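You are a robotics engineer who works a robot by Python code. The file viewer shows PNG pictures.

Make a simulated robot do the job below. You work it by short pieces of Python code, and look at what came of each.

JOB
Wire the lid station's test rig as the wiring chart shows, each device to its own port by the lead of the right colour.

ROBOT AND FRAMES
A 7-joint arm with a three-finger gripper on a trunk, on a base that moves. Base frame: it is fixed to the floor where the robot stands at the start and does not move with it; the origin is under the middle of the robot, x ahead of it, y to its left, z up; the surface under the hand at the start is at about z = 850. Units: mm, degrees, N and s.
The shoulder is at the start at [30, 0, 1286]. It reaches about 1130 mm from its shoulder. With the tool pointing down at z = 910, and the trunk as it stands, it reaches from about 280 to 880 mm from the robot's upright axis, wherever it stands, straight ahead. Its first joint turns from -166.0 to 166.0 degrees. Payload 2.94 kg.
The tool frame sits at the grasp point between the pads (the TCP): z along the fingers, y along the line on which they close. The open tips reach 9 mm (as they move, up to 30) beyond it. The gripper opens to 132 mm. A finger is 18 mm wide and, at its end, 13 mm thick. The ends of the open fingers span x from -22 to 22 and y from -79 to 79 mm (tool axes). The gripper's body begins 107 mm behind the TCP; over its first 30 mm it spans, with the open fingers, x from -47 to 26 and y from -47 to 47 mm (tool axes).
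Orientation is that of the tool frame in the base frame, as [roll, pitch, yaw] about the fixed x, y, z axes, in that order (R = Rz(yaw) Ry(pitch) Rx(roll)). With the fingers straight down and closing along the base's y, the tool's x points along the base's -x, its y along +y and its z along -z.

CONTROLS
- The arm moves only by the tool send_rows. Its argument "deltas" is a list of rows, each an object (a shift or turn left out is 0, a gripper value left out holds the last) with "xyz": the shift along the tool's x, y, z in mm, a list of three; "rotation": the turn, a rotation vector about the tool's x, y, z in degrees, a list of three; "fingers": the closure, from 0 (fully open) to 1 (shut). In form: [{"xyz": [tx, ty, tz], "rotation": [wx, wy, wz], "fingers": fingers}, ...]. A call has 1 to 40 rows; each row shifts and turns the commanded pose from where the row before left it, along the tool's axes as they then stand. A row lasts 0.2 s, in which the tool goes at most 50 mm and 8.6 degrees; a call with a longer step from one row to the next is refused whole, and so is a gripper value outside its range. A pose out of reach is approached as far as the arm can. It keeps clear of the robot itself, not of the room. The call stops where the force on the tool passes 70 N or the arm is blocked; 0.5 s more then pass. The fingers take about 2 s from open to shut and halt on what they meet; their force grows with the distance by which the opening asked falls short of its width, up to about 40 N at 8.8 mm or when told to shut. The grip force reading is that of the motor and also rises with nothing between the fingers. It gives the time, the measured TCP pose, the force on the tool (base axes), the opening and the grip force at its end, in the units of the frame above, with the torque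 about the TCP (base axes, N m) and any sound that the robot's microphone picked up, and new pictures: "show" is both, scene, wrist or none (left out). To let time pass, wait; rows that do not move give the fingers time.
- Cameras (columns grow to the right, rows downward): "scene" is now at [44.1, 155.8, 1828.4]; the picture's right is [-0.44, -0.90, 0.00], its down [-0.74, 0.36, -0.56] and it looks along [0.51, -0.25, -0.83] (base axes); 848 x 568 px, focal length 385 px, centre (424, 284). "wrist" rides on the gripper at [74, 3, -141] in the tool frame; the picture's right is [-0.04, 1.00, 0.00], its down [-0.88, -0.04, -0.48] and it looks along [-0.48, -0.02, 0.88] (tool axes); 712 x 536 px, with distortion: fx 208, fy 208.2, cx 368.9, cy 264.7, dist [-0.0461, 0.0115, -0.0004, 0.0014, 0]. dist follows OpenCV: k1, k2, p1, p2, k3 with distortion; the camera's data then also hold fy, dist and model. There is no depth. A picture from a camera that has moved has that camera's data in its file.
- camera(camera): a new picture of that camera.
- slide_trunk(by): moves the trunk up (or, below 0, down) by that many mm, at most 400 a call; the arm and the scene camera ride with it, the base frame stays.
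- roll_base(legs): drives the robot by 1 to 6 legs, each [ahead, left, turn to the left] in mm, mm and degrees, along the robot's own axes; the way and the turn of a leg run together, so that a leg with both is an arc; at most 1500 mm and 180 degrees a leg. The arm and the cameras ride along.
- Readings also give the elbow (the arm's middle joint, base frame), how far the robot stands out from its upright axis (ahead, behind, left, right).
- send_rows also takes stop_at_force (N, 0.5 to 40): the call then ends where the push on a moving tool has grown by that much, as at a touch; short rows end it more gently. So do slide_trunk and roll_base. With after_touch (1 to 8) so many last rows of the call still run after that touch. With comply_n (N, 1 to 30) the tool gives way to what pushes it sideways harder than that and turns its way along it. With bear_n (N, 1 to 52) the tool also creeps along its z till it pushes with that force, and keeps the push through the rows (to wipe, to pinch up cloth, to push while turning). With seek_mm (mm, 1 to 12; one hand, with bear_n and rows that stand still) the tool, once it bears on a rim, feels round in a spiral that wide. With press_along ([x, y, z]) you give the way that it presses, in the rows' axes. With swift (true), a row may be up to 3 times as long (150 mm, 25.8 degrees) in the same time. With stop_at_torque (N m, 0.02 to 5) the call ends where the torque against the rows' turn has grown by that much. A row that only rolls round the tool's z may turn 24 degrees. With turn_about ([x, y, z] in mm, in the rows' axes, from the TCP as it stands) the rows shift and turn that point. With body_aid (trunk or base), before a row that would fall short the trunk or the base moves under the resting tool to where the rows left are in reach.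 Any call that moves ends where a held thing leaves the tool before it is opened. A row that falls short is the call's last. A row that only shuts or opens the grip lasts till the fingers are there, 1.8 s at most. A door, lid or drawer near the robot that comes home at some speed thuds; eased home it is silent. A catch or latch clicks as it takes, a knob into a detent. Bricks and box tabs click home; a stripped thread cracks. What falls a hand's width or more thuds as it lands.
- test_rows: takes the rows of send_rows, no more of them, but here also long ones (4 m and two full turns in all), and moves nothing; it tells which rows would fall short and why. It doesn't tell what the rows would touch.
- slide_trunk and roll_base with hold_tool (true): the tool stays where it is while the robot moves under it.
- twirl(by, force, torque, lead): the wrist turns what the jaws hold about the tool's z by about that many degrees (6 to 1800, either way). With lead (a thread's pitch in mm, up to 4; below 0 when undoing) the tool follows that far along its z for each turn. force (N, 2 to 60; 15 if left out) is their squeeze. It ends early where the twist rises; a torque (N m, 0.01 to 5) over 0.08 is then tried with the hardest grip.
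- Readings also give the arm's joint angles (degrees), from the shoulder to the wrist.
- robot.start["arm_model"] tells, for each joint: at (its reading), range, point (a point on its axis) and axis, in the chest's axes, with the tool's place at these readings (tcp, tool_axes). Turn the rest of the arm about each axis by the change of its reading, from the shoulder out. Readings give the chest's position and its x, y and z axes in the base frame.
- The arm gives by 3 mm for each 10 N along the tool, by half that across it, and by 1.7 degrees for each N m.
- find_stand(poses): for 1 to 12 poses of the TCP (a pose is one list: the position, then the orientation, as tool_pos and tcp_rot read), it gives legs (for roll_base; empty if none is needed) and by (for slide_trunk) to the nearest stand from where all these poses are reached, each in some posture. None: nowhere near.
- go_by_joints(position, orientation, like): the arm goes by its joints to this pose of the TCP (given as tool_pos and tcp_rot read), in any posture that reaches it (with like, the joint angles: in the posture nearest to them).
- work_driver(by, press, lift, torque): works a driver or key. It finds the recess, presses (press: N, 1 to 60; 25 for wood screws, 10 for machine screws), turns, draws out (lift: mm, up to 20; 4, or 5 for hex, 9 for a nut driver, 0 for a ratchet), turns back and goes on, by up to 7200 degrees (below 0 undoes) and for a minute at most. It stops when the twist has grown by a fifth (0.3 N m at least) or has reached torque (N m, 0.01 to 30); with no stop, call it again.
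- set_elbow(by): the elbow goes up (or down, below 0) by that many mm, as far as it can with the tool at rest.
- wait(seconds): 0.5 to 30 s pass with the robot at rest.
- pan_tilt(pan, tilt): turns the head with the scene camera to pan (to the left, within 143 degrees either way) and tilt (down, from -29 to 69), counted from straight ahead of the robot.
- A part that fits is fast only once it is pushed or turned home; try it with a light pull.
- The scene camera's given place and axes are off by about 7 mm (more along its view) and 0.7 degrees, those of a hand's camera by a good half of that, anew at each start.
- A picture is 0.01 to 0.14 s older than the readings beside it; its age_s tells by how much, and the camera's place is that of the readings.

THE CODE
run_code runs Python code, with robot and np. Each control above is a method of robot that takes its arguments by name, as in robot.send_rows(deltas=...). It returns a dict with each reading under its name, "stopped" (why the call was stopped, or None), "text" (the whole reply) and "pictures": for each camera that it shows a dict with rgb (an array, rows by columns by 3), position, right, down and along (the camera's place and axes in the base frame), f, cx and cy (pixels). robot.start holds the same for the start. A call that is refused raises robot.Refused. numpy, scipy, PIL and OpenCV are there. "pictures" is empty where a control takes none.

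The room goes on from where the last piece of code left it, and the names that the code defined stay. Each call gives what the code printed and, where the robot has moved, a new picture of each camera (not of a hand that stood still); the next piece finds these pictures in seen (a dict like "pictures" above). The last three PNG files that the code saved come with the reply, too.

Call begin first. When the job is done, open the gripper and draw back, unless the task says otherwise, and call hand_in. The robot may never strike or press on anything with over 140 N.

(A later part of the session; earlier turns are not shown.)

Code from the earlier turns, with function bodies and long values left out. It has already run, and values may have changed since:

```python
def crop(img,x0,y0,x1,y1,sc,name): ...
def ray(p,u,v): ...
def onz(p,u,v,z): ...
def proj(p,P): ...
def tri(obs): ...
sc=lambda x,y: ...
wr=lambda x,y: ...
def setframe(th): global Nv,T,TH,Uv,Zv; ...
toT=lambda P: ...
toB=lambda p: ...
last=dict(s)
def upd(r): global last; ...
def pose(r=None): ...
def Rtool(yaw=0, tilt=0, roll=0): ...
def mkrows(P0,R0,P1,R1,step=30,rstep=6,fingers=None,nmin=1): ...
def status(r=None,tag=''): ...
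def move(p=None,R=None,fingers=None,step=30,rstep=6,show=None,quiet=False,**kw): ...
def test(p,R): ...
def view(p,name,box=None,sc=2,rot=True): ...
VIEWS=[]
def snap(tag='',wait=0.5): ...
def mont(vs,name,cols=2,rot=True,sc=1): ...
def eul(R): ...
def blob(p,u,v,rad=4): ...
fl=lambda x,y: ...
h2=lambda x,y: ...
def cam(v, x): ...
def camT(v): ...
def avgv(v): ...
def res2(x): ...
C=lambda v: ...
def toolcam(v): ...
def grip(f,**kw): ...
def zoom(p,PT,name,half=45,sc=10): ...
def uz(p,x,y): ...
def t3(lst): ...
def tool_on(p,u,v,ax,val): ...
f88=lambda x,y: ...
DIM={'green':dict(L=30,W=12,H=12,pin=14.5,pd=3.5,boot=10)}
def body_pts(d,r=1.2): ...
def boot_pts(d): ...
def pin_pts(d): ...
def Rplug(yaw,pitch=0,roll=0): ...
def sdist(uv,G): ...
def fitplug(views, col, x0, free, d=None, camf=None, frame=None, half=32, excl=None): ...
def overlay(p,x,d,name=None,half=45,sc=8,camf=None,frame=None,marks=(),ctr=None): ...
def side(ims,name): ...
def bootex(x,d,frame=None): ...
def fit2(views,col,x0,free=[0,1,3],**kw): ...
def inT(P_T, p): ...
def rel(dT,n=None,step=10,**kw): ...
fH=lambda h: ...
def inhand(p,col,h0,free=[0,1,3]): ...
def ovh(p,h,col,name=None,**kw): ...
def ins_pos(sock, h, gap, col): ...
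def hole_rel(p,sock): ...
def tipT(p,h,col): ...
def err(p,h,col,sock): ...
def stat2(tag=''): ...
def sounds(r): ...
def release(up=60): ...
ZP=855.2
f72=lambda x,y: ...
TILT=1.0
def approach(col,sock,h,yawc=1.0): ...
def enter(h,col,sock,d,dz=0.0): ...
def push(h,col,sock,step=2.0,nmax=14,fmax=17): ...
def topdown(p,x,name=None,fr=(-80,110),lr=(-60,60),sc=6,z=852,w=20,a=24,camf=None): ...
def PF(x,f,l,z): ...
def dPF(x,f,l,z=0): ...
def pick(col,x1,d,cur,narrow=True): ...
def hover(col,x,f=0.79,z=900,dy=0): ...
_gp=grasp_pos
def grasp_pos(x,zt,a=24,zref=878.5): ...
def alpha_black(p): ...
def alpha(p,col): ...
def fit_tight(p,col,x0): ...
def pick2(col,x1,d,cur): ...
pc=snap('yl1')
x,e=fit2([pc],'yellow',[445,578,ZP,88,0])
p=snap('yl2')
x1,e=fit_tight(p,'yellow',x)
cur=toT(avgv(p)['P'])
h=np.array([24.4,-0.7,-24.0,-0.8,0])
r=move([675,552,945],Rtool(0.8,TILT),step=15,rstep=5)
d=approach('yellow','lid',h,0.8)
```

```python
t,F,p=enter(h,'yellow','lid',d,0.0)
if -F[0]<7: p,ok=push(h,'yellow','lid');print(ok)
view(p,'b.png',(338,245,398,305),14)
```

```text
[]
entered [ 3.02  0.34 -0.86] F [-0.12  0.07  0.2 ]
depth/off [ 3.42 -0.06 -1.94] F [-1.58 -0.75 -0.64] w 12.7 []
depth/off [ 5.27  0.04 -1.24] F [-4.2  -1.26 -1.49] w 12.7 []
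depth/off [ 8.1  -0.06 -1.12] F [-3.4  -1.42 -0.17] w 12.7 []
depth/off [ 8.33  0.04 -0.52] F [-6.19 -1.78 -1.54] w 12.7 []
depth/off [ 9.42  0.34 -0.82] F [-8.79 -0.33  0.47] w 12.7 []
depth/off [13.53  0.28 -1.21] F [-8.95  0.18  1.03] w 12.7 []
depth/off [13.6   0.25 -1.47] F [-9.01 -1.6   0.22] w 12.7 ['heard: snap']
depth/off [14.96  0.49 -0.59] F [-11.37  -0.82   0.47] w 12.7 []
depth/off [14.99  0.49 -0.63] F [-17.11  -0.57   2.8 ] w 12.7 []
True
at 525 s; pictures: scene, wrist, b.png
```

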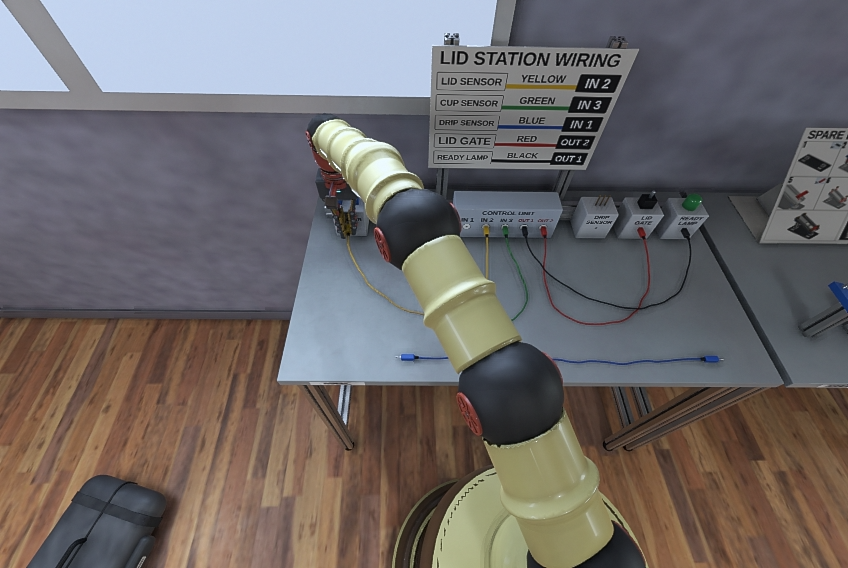

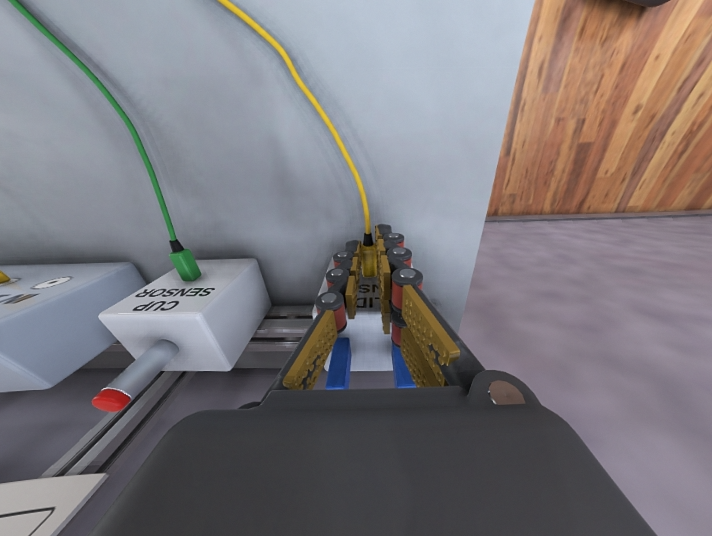

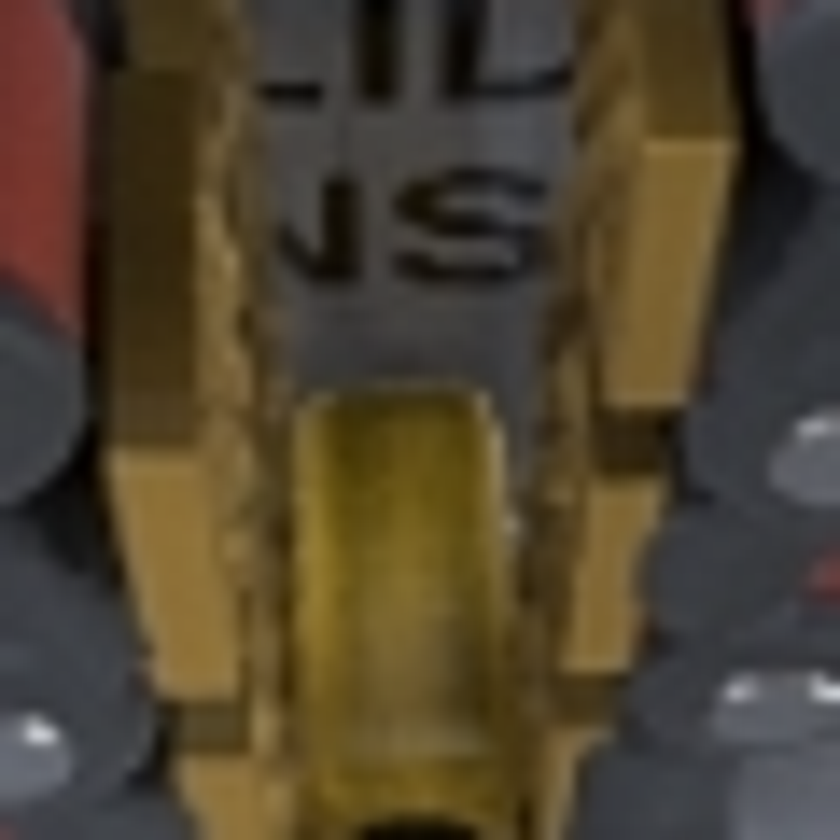

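```python
release(70)
p=snap('after');view(p,'b.png',(328,215,408,295),10)
move([600,200,1010],Rtool(0,TILT),step=40)
move([480,-200,980],Rtool(-60,TILT),step=40)
move([412,-285,925],Rtool(-90,TILT),step=30,fingers=0.72);print(last['joint angles'])
pc=snap('b1');x,e=fit2([pc],'blue',[412,-315,ZP,-90,0]);print(x,e)
side([overlay(pc,x,DIM['blue'],half=38,sc=8),topdown(pc,x,fr=(-70,50),lr=(-50,50),sc=5)],'a.png')
```

```text
relax F [-12.33   0.28   0.65] []
relax F [-3.39  0.73 -1.9 ] []
[]
 t 528.7 T [755.68 552.21 918.3 ] yaw/roll/tilt [ 0.61 -0.3   0.8 ] F [-0.45 -0.5  -0.2 ] w 30.2 gf 0.0 stop None 
[]
 t 531.0 T [732.28 552.25 990.2 ] yaw/roll/tilt [ 0.61 -0.3   0.8 ] F [-0.18  0.47  0.  ] w 30.2 gf 0.2 stop None 
 t 534.0 T [ 599.78  199.7  1011.5 ] yaw/roll/tilt [0.32 0.   1.1 ] F [-0.25  0.65 -0.7 ] w 30.2 gf 0.0 stop None 
 t 537.4 T [ 478.34 -199.83  977.2 ] yaw/roll/tilt [-60.39  -0.2    0.8 ] F [-0.17  0.15  0.3 ] w 30.2 gf 0.1 stop None 
 t 539.0 T [ 411.75 -285.54  924.8 ] yaw/roll/tilt [-89.98   0.2    1.  ] F [ 0.19 -1.32  0.  ] w 36.6 gf 0.0 stop None 
[49.8, 17.7, 30.4, 86.5, -0.5, 44.3, 40.4]
[ 413.33 -317.18  855.2   -90.93    0.     30.     13.     11.5 ] 0.13962655240948896
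at 540 s; pictures: scene, wrist, b.png, a.png
```

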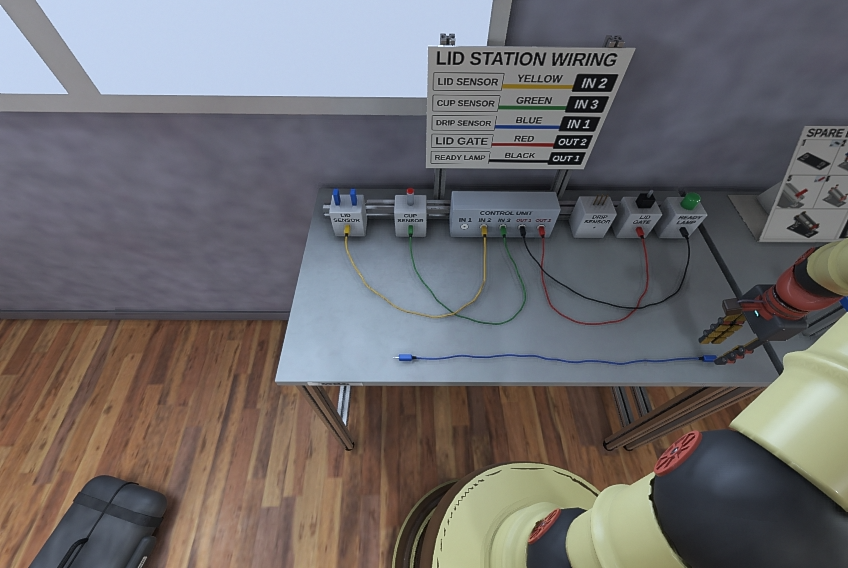

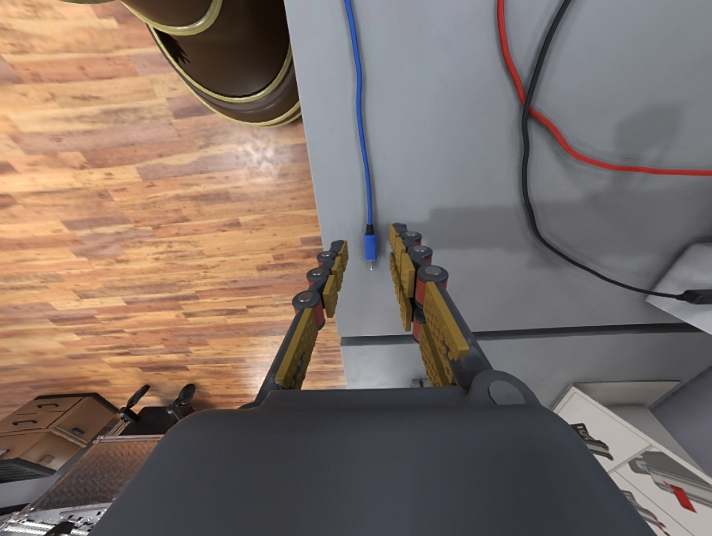

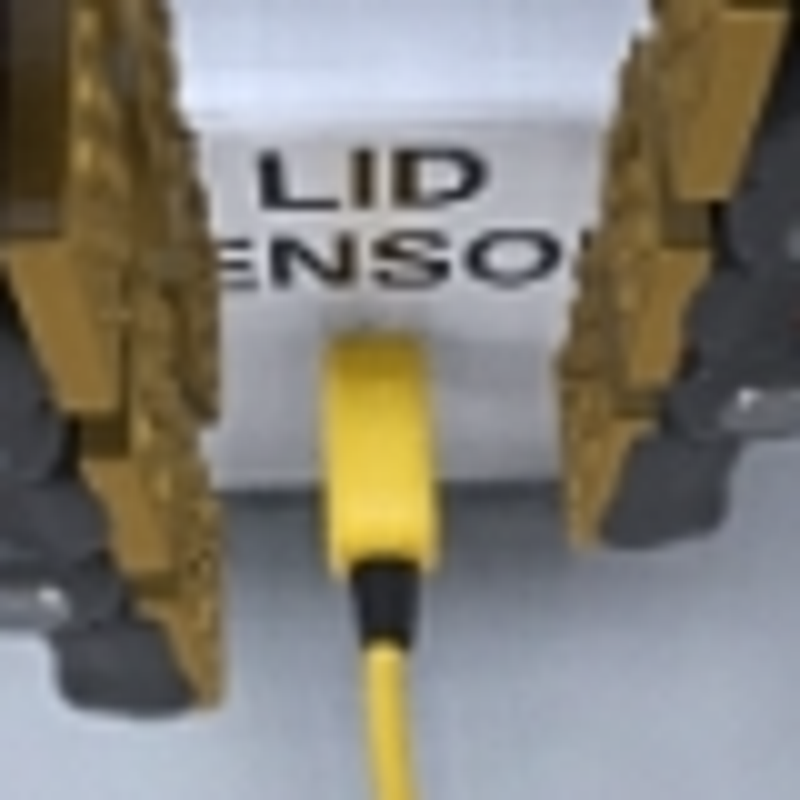

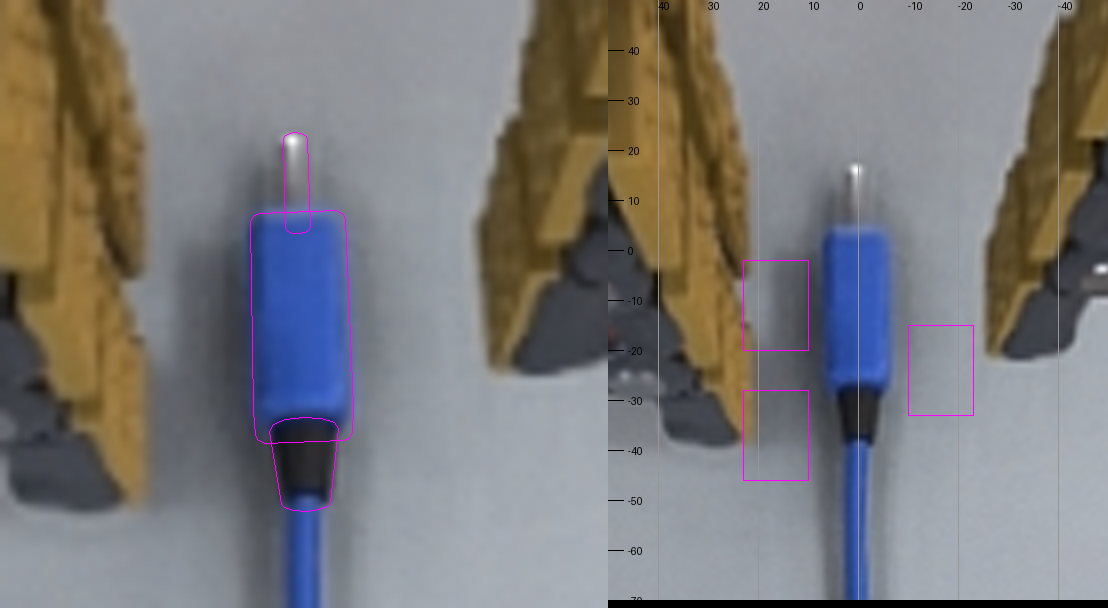

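```python
p,x1,d,cur=hover('blue',x,f=0.8)
if np.linalg.norm(d)<4: h=pick('blue',x1,d,cur)
```

```text
t 540.5 T [ 413.19 -291.74  900.6 ] yaw/roll/tilt [-90.78  -0.1    0.8 ] F [-0.04 -0.45  0.4 ] w 26.0 gf 0.1 stop None 
fit [ 413.25 -316.59  855.2   -90.32    0.     30.     13.     11.5 ] 0.23763823493016953
corr [-1.23 -0.63 -0.91]
corr2 [0.49 0.51 0.38]
 t 545.3 T [ 413.66 -292.95  884.  ] yaw/roll/tilt [-90.78   0.     0.8 ] F [-1.38 -0.86  0.2 ] w 26.0 gf 0.0 stop None 
 t 548.7 T [ 413.78 -291.62  880.  ] yaw/roll/tilt [-90.78   0.     0.7 ] F [ 1.07 -0.55  1.2 ] w 16.8 gf 0.0 stop stopped in row 10: the force on the tool changed by as much as was asked; the commanded pose now lies on the row's line, as far along as the tool got 
F [-0.27, -0.13, 0.36]
 t 551.2 T [ 413.84 -291.49  880.  ] yaw/roll/tilt [-90.78  -0.1    0.6 ] F [-0.65 -0.25  0.3 ] w 13.0 gf 40.0 stop None 
F [-0.15, 0.09, -0.17]
h from table [ 25.47  -0.26 -24.27]
h [ 25.52  -1.22 -24.27  -1.42   0.    30.    13.    11.5 ] 0.3613986268082827
w 13.0
 t 554.2 T [ 414.59 -292.59  929.6 ] yaw/roll/tilt [-90.68  -0.1    0.6 ] F [ 0.13  0.48 -1.3 ] w 13.0 gf 40.1 stop None 
h lifted [ 24.61  -1.3  -24.27  -1.64   0.    30.    13.    11.5 ] 0.47548535434332406
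at 554 s; pictures: scene, wrist, a.png
```

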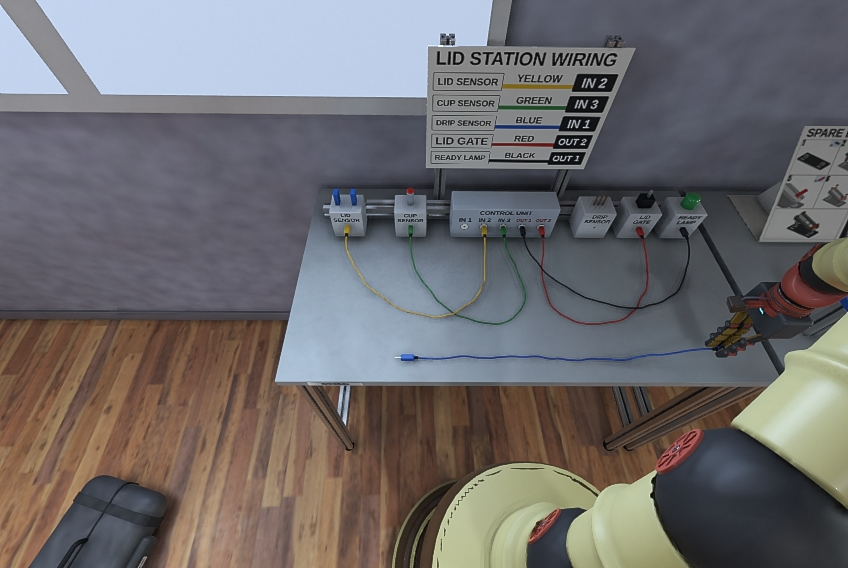

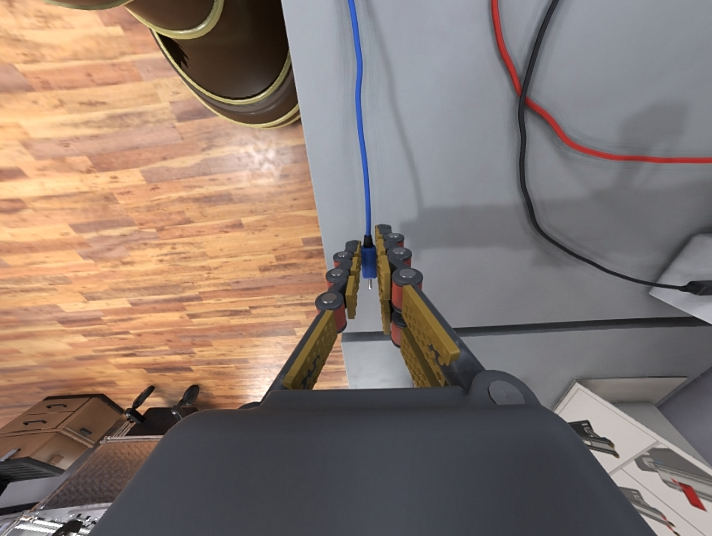

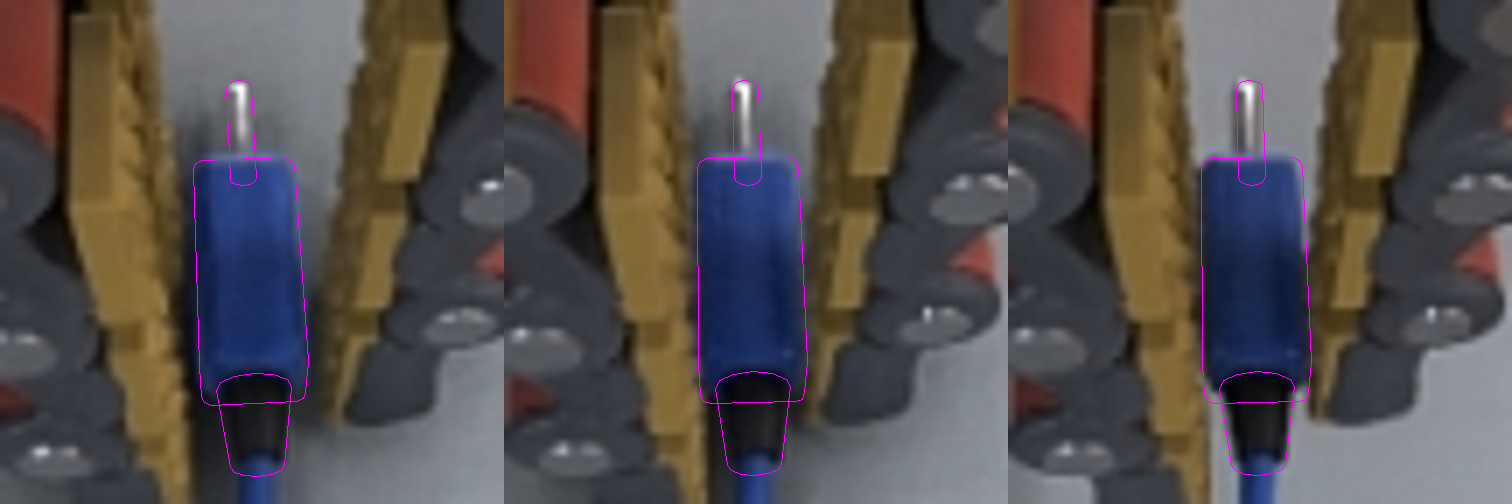

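```python
h=np.array([25.6,-0.8,-24.0,-0.9,0])
r=move([500,-220,985],Rtool(-65,TILT),step=18,rstep=5)
r=move([620,-140,985],Rtool(-25,TILT),step=18,rstep=5)
r=move([680,-119,945],Rtool(0.9,TILT),step=15,rstep=5)
d=approach('blue','drip',h,0.9)
```

```text
t 556.1 T [ 499.29 -218.41  984.7 ] yaw/roll/tilt [-65.09  -0.2    1.1 ] F [0.09 0.04 0.  ] w 13.0 gf 39.8 stop None 
 t 558.3 T [ 619.64 -139.93  984.5 ] yaw/roll/tilt [-25.29  -0.1    1.7 ] F [-0.69 -0.7   0.1 ] w 13.3 gf 39.7 stop None 
 t 560.0 T [ 680.83 -120.15  944.4 ] yaw/roll/tilt [0.92 0.2  0.9 ] F [ 0.41  0.59 -1.5 ] w 13.3 gf 39.8 stop None 
 t 561.3 T [ 709.33 -117.02  918.2 ] yaw/roll/tilt [ 1.02 -0.1   0.6 ] F [0.06 0.67 0.3 ] w 13.3 gf 39.8 stop None 
F [ 0.07 -0.02 -0.27]
hole [ 780.04 -117.98  894.4 ] map [ 780.04 -119.06  893.56] blob [369.24 313.24 148.67  18.  ] hole-tip [30.8  -1.25  0.78]
 t 563.8 T [ 735.21 -119.31  918.1 ] yaw/roll/tilt [ 0.92 -0.    0.9 ] F [-0.46  0.36 -0.1 ] w 13.3 gf 39.4 stop None 
hole [ 780.04 -117.85  894.35] map [ 780.04 -119.06  893.56] blob [370.92 292.7  115.    17.  ] hole-tip [5.03 1.13 0.51]
at 564 s; pictures: scene, wrist, a.png
```

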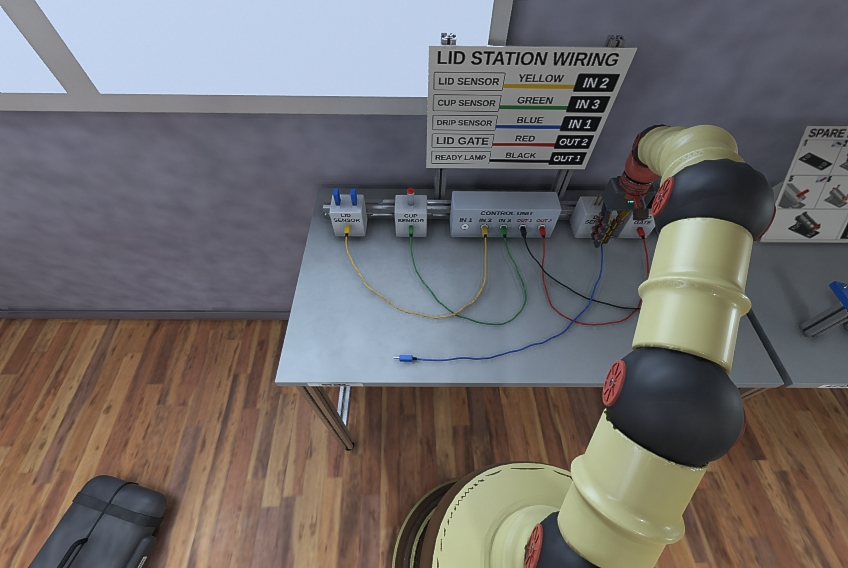

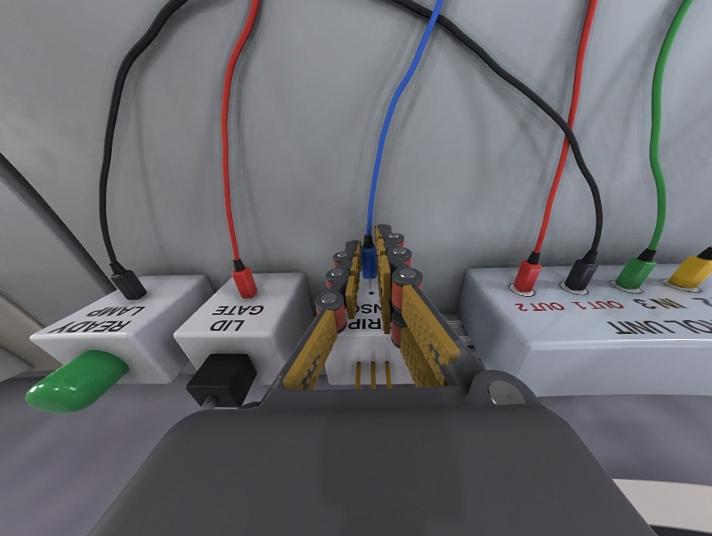

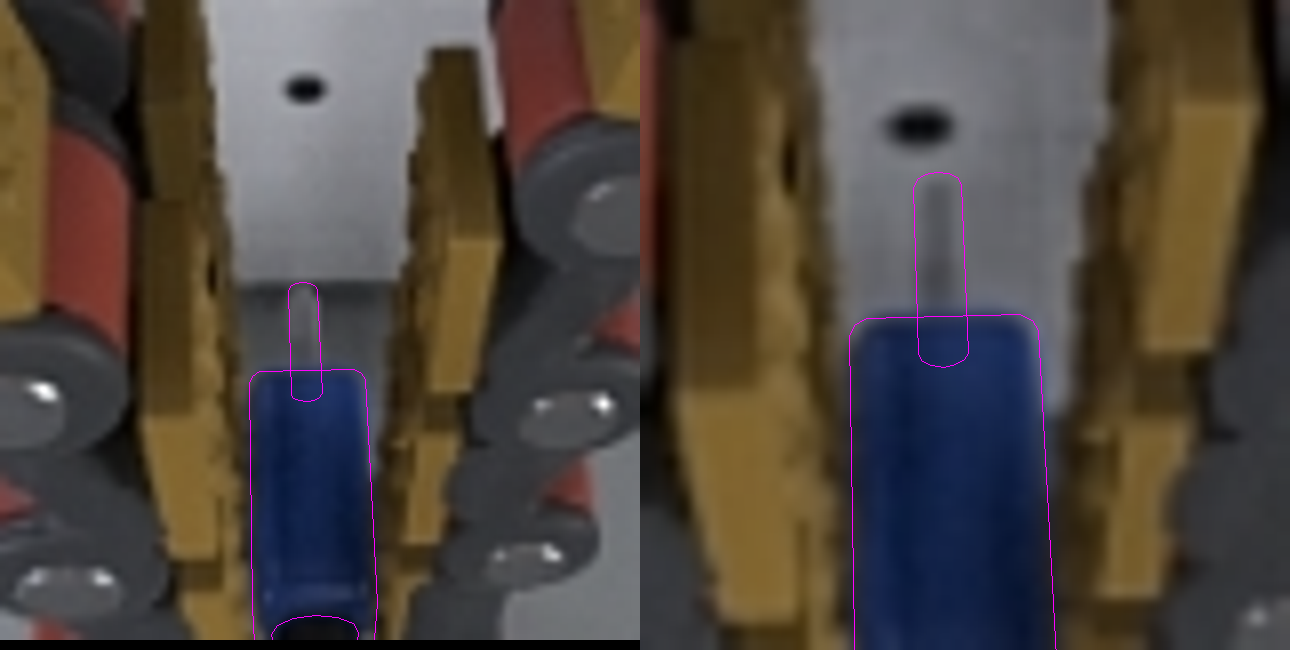

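```python
rel([1.0,1.0,0],n=2);p=snap('ap3');d=err(p,h,'blue','drip')
t,F,p=enter(h,'blue','drip',d,float(np.clip(d[2]*0.4,-0.5,0.5)))
if -F[0]<7: p,ok=push(h,'blue','drip');print(ok)
view(p,'b.png',(338,245,398,305),14)
```

```text
hole [ 780.04 -118.39  895.29] map [ 780.04 -119.06  893.56] blob [369.82 291.83 114.67  14.  ] hole-tip [4.12 0.1  0.28]
[]
entered [1.44 1.48 0.2 ] F [-0.22 -0.19 -0.92]
depth/off [ 3.57  1.07 -0.45] F [-1.62 -2.15 -1.77] w 13.3 []
depth/off [ 3.89  0.56 -0.62] F [-3.15 -0.68 -1.08] w 13.3 []
depth/off [ 7.41  1.48 -0.12] F [-3.11 -1.73 -1.88] w 13.3 []
depth/off [7.6  0.51 0.16] F [-6.5  -0.41 -1.54] w 13.3 []
depth/off [ 8.23 -0.27 -0.59] F [-8.28 -0.02  0.45] w 13.3 []
depth/off [ 8.6  -0.01 -0.43] F [-11.53  -1.87   0.49] w 13.3 []
depth/off [13.55  1.77  0.27] F [-8.47 -0.54 -0.25] w 13.3 ['heard: snap']
depth/off [13.94  0.2  -0.5 ] F [-11.85  -0.05   1.49] w 13.3 []
depth/off [14.25  0.67 -0.64] F [-17.49   0.03   2.37] w 13.3 []
True
at 578 s; pictures: scene, wrist, b.png
```

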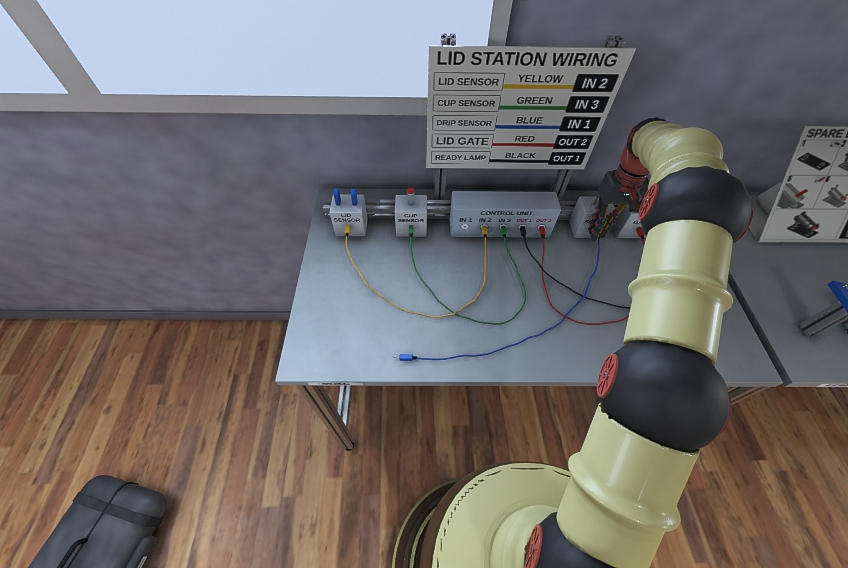

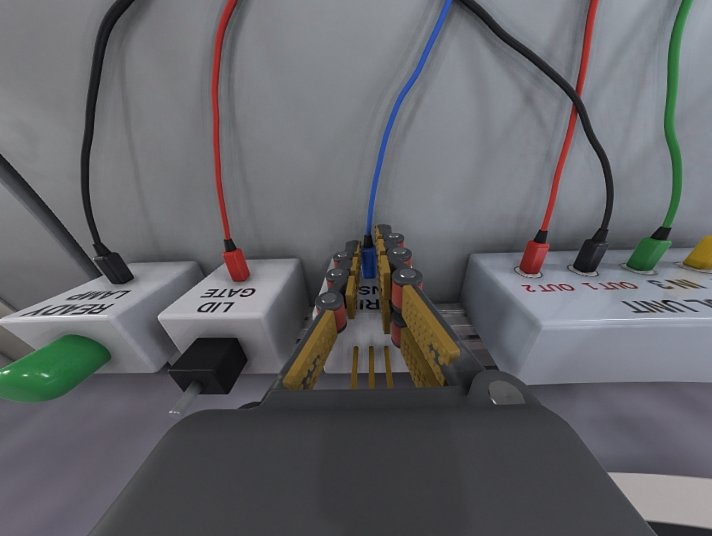

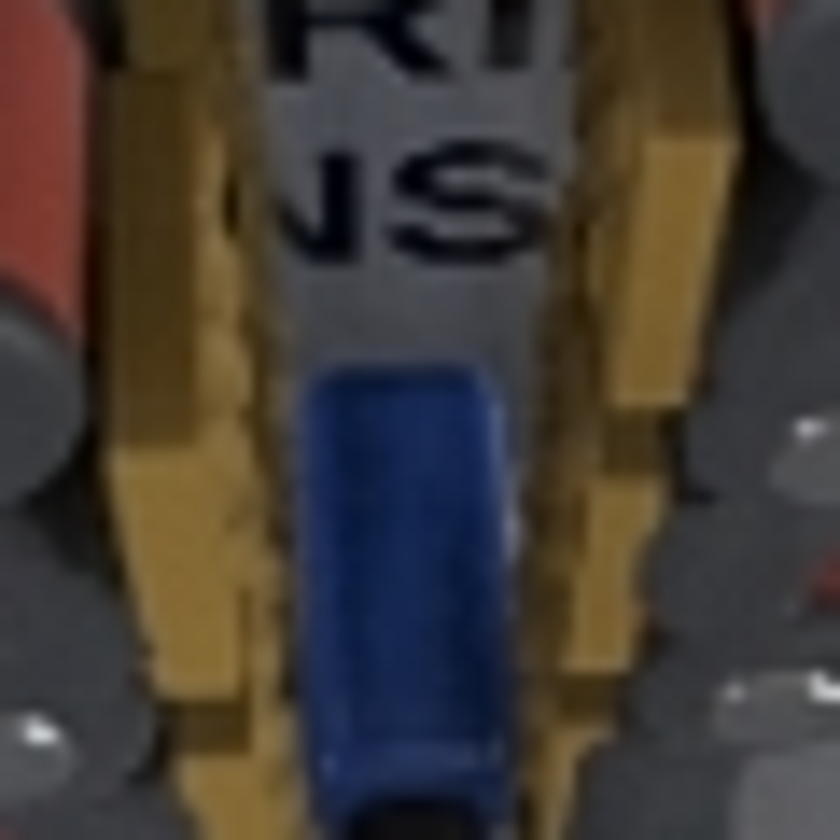

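```python
release(70)
p=snap('after');view(p,'b.png',(328,215,408,295),10)
move([560,150,1000],Rtool(30,TILT),step=40)
move([413,380,925],Rtool(90,TILT),step=30,fingers=0.72);print(last['joint angles'])
pc=snap('bl1');x,e=fit2([pc],'blue',[412,408,ZP,88,0]);print(x,e)
side([overlay(pc,x,DIM['blue'],half=38,sc=8),topdown(pc,x,fr=(-70,50),lr=(-50,50),sc=5)],'a.png')
```

```text
relax F [-11.    -0.41   0.18] []
relax F [-5.24 -0.7  -1.36] []
relax F [-1.54 -0.94 -2.17] []
[]
 t 582.6 T [ 755.72 -118.54  918.8 ] yaw/roll/tilt [0.92 0.   0.4 ] F [-0.3   0.21  0.5 ] w 29.8 gf 0.1 stop None 
[]
 t 584.9 T [ 730.23 -117.81  988.1 ] yaw/roll/tilt [0.92 0.   0.5 ] F [0.36 0.46 1.  ] w 29.8 gf 0.0 stop None 
 t 587.5 T [560.08 148.89 999.5 ] yaw/roll/tilt [30.22  0.1   1.2 ] F [-0.14  0.37 -1.1 ] w 29.8 gf 0.2 stop None 
 t 590.0 T [412.86 384.15 922.6 ] yaw/roll/tilt [90.12 -0.2   0.4 ] F [-0.05  0.41 -0.5 ] w 36.9 gf 0.0 stop None 
[-29.1, -1.8, 37.4, 108.8, 0.5, 35.0, -61.6]
[414.77 402.87 855.2   88.35   0.    30.    13.    11.5 ] 0.1586881940305992
at 591 s; pictures: scene, wrist, b.png, a.png
```

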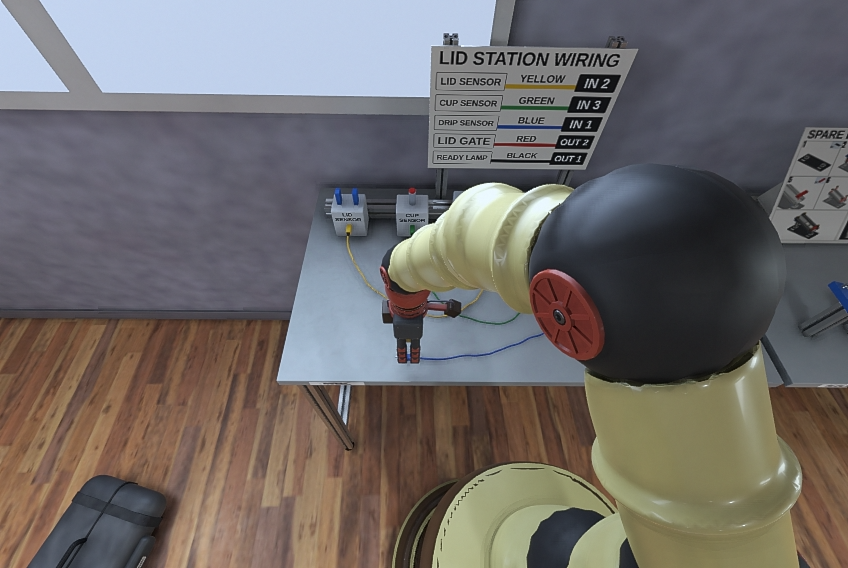

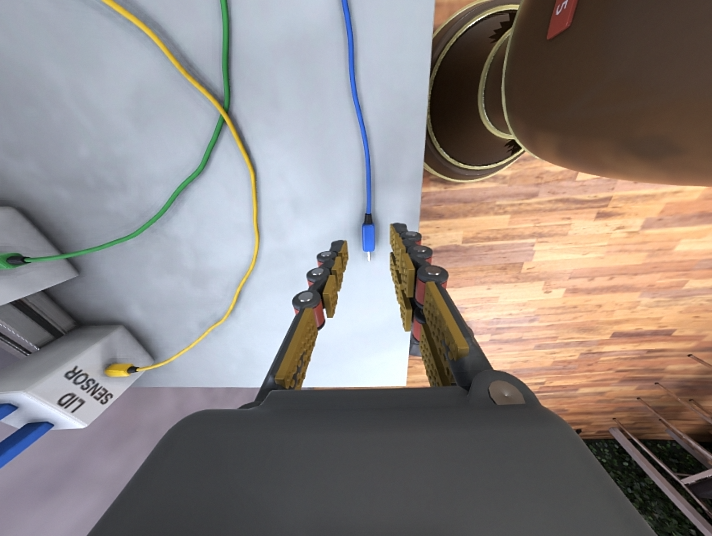

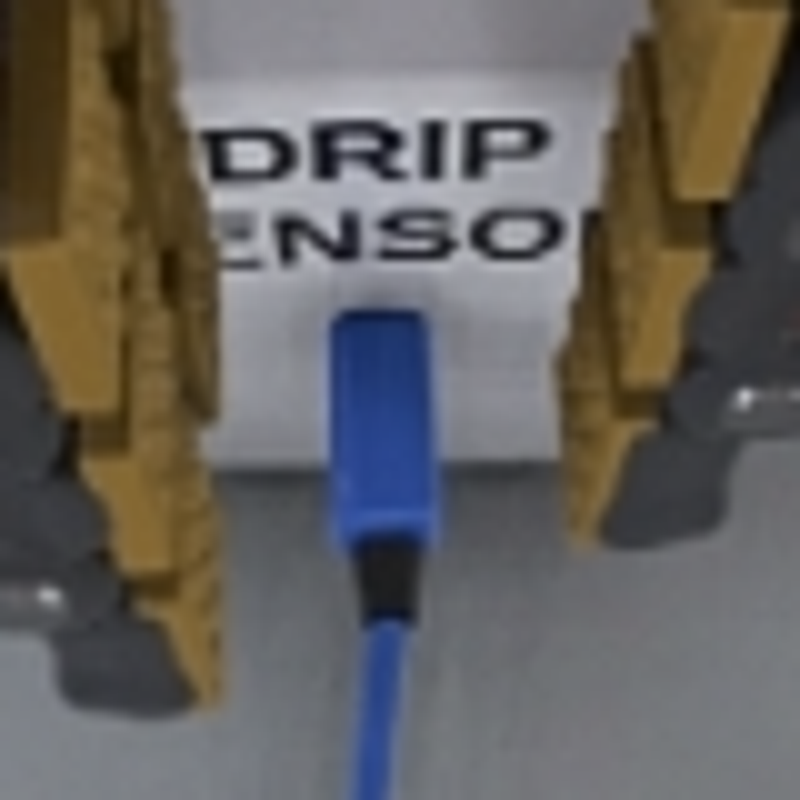

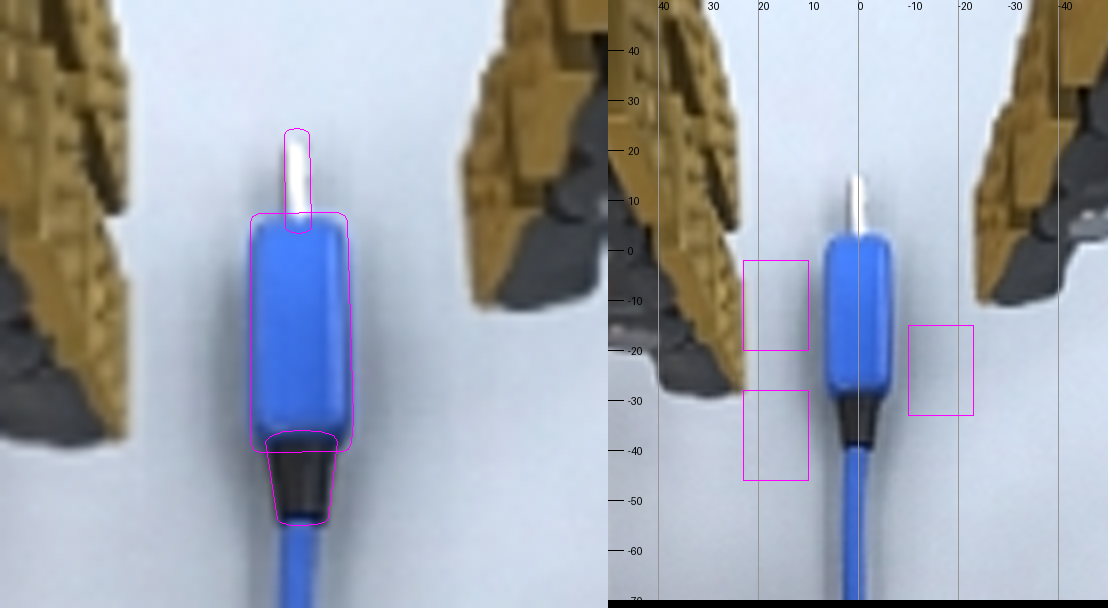

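```python
def grasp_pos(x,zt,a=24,zref=878.5): return _gp(x,zt,25.0,zref)
p,x1,d,cur=hover('blue',x,f=0.8)
if np.linalg.norm(d)<4: h=pick('blue',x1,d,cur)
```

```text
t 592.1 T [413.84 374.45 899.9 ] yaw/roll/tilt [88.22  0.    1.1 ] F [ 0.7  -0.16 -0.4 ] w 25.7 gf 0.0 stop None 
fit [414.1  402.38 855.2   87.54   0.    30.    13.    11.5 ] 0.14407343257618344
corr [-0.8   3.17 -0.37]
corr2 [ 0.22  0.67 -0.03]
 t 596.6 T [413.21 378.28 880.9 ] yaw/roll/tilt [88.22  0.    1.1 ] F [ 1.57 -0.46  0.9 ] w 25.7 gf 0.1 stop None 
 t 599.7 T [414.44 377.58 878.2 ] yaw/roll/tilt [88.22  0.2   0.9 ] F [0.14 1.02 0.2 ] w 17.0 gf 0.1 stop stopped in row 9: the force on the tool changed by as much as was asked; the commanded pose now lies on the row's line, as far along as the tool got 
F [-0.13, 0.27, -0.08]
 t 602.1 T [414.35 377.55 877.7 ] yaw/roll/tilt [88.22  0.3   0.9 ] F [0.15 0.17 0.1 ] w 13.1 gf 39.7 stop None 
F [-0.17, -0.02, 0.19]
h from table [ 25.21  -0.27 -23.82]
h [ 25.36  -1.16 -23.82  -1.51   0.    30.    13.    11.5 ] 0.23986007733366788
w 13.1
 t 605.1 T [411.84 378.5  929.6 ] yaw/roll/tilt [88.22  0.2   0.9 ] F [ 0.33 -0.3  -0.4 ] w 13.1 gf 40.3 stop None 
h lifted [ 25.34  -1.22 -23.82  -1.41   0.    30.    13.    11.5 ] 0.30569090085495537
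at 605 s; pictures: scene, wrist, a.png
```

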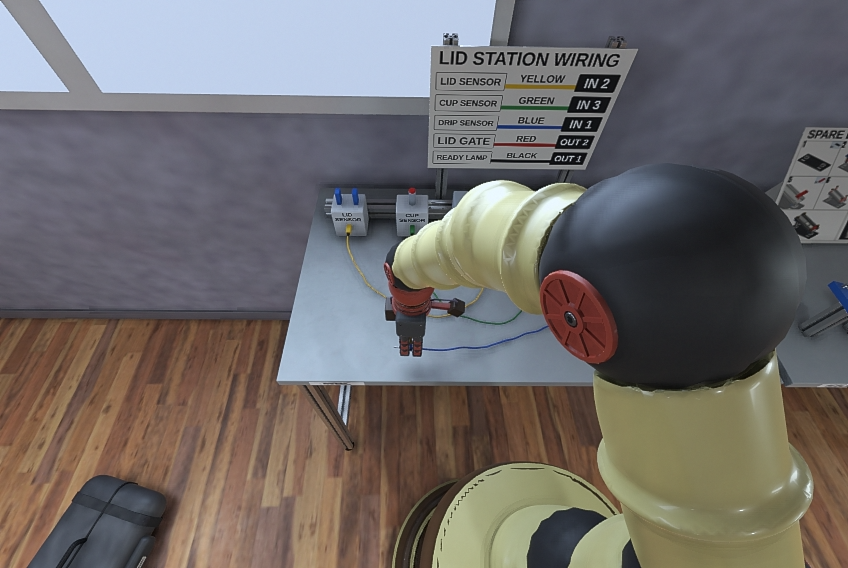

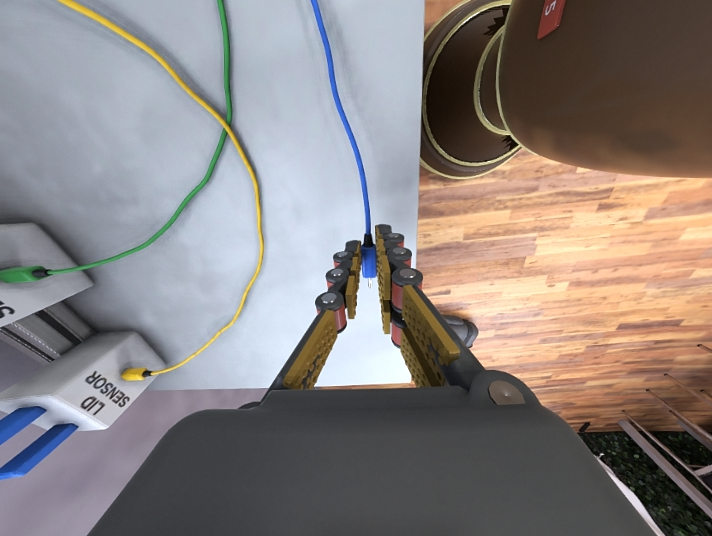

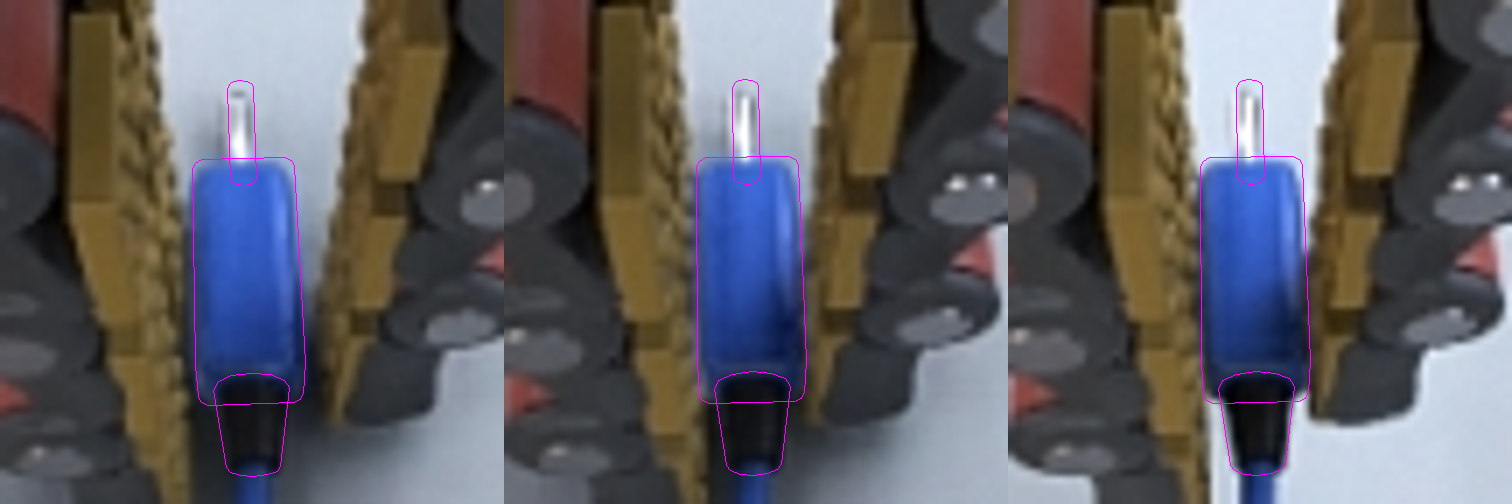

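```python
h=np.array([24.8,-0.8,-23.6,-0.9,0])
r=move([490,310,1000],Rtool(65,TILT),step=18,rstep=5)
r=move([620,250,995],Rtool(25,TILT),step=18,rstep=5)
r=move([682,236,945],Rtool(0.9,TILT),step=15,rstep=5)
d=approach('blue','in1',h,0.9)
```

```text
t 607.1 T [491.13 309.63 999.9 ] yaw/roll/tilt [65.02  0.    1.2 ] F [-0.33  0.3  -0.3 ] w 13.0 gf 40.1 stop None 
 t 609.5 T [618.23 248.05 994.  ] yaw/roll/tilt [25.01 -0.2   1.4 ] F [ 0.28  0.11 -0.5 ] w 13.0 gf 39.9 stop None 
 t 611.8 T [682.9  237.87 943.9 ] yaw/roll/tilt [ 1.02 -0.1   0.7 ] F [0.62 0.35 0.2 ] w 13.0 gf 39.5 stop None 
 t 613.5 T [710.19 236.12 917.6 ] yaw/roll/tilt [ 0.32 -0.1   0.9 ] F [-0.72  0.47 -0.2 ] w 13.0 gf 39.7 stop None 
F [ 0.19  0.12 -0.35]
hole [780.05 235.68 895.6 ] map [780.05 235.74 893.92] blob [371.61 311.24 158.67  19.  ] hole-tip [29.66  0.96 -0.19]
 t 615.8 T [733.27 236.61 917.6 ] yaw/roll/tilt [ 0.32 -0.1   0.9 ] F [-0.09 -0.04 -0.5 ] w 13.0 gf 39.6 stop None 
hole [780.05 236.55 892.87] map [780.05 235.74 893.92] blob [370.42 292.93 124.    19.  ] hole-tip [ 6.73  0.58 -0.73]
at 616 s; pictures: scene, wrist, a.png
```

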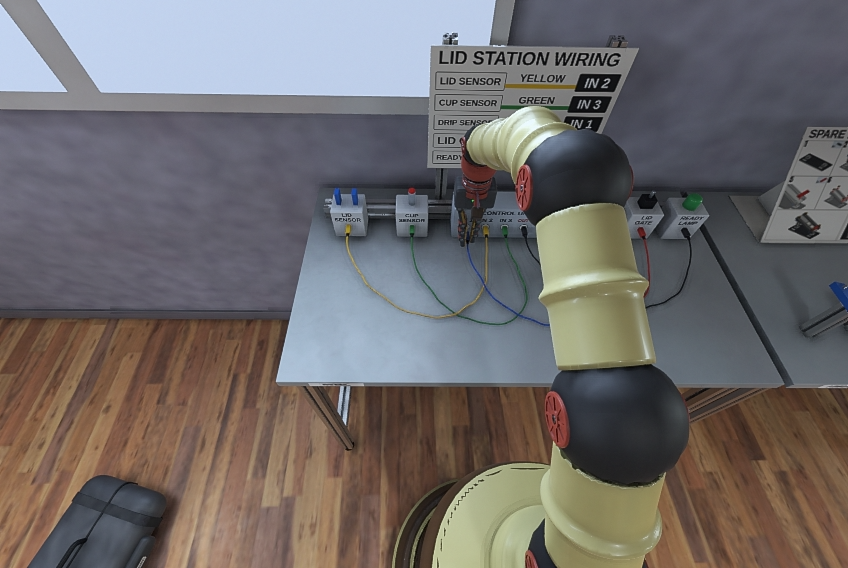

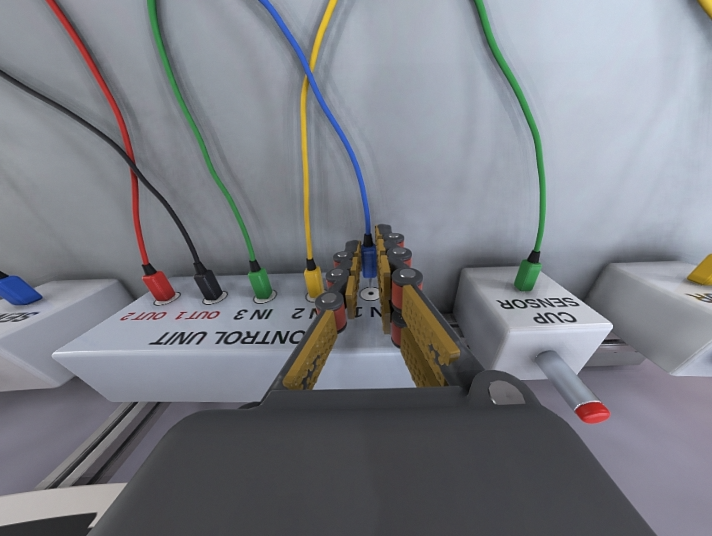

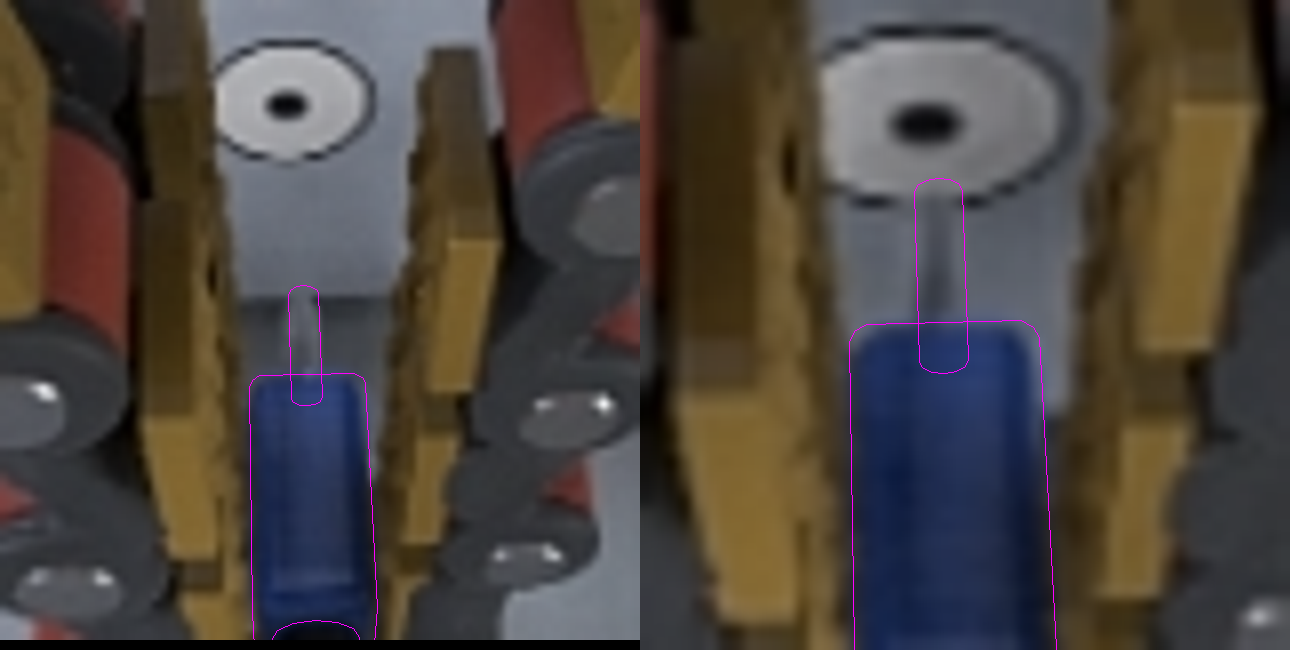

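```python
t,F,p=enter(h,'blue','in1',d,-0.4)
if -F[0]<7: p,ok=push(h,'blue','in1');print(ok)
view(p,'b.png',(338,245,398,305),14)
```

```text
[]
entered [ 3.14  0.42 -0.93] F [-1.97  0.37  0.09]
depth/off [ 5.13 -0.22  0.67] F [-3.94  0.21  0.6 ] w 13.0 []
depth/off [ 7.5  -0.44 -0.78] F [-2.7   0.57  0.18] w 13.0 []
depth/off [ 8.27 -0.59  0.24] F [-5.58  0.31  0.61] w 13.0 []
depth/off [ 9.4  -0.62 -0.54] F [-8.68  0.45  1.04] w 13.0 []
depth/off [10.   -0.05  0.04] F [-11.78   0.61   2.14] w 13.0 []
depth/off [14.14  0.14 -0.63] F [-8.11  0.25  1.57] w 13.0 ['heard: snap']
depth/off [14.52 -0.44 -0.18] F [-10.39   0.58   2.67] w 13.0 []
depth/off [14.66 -0.81 -0.51] F [-15.51   0.53   3.75] w 13.0 []
True
at 628 s; pictures: scene, wrist, b.png
```

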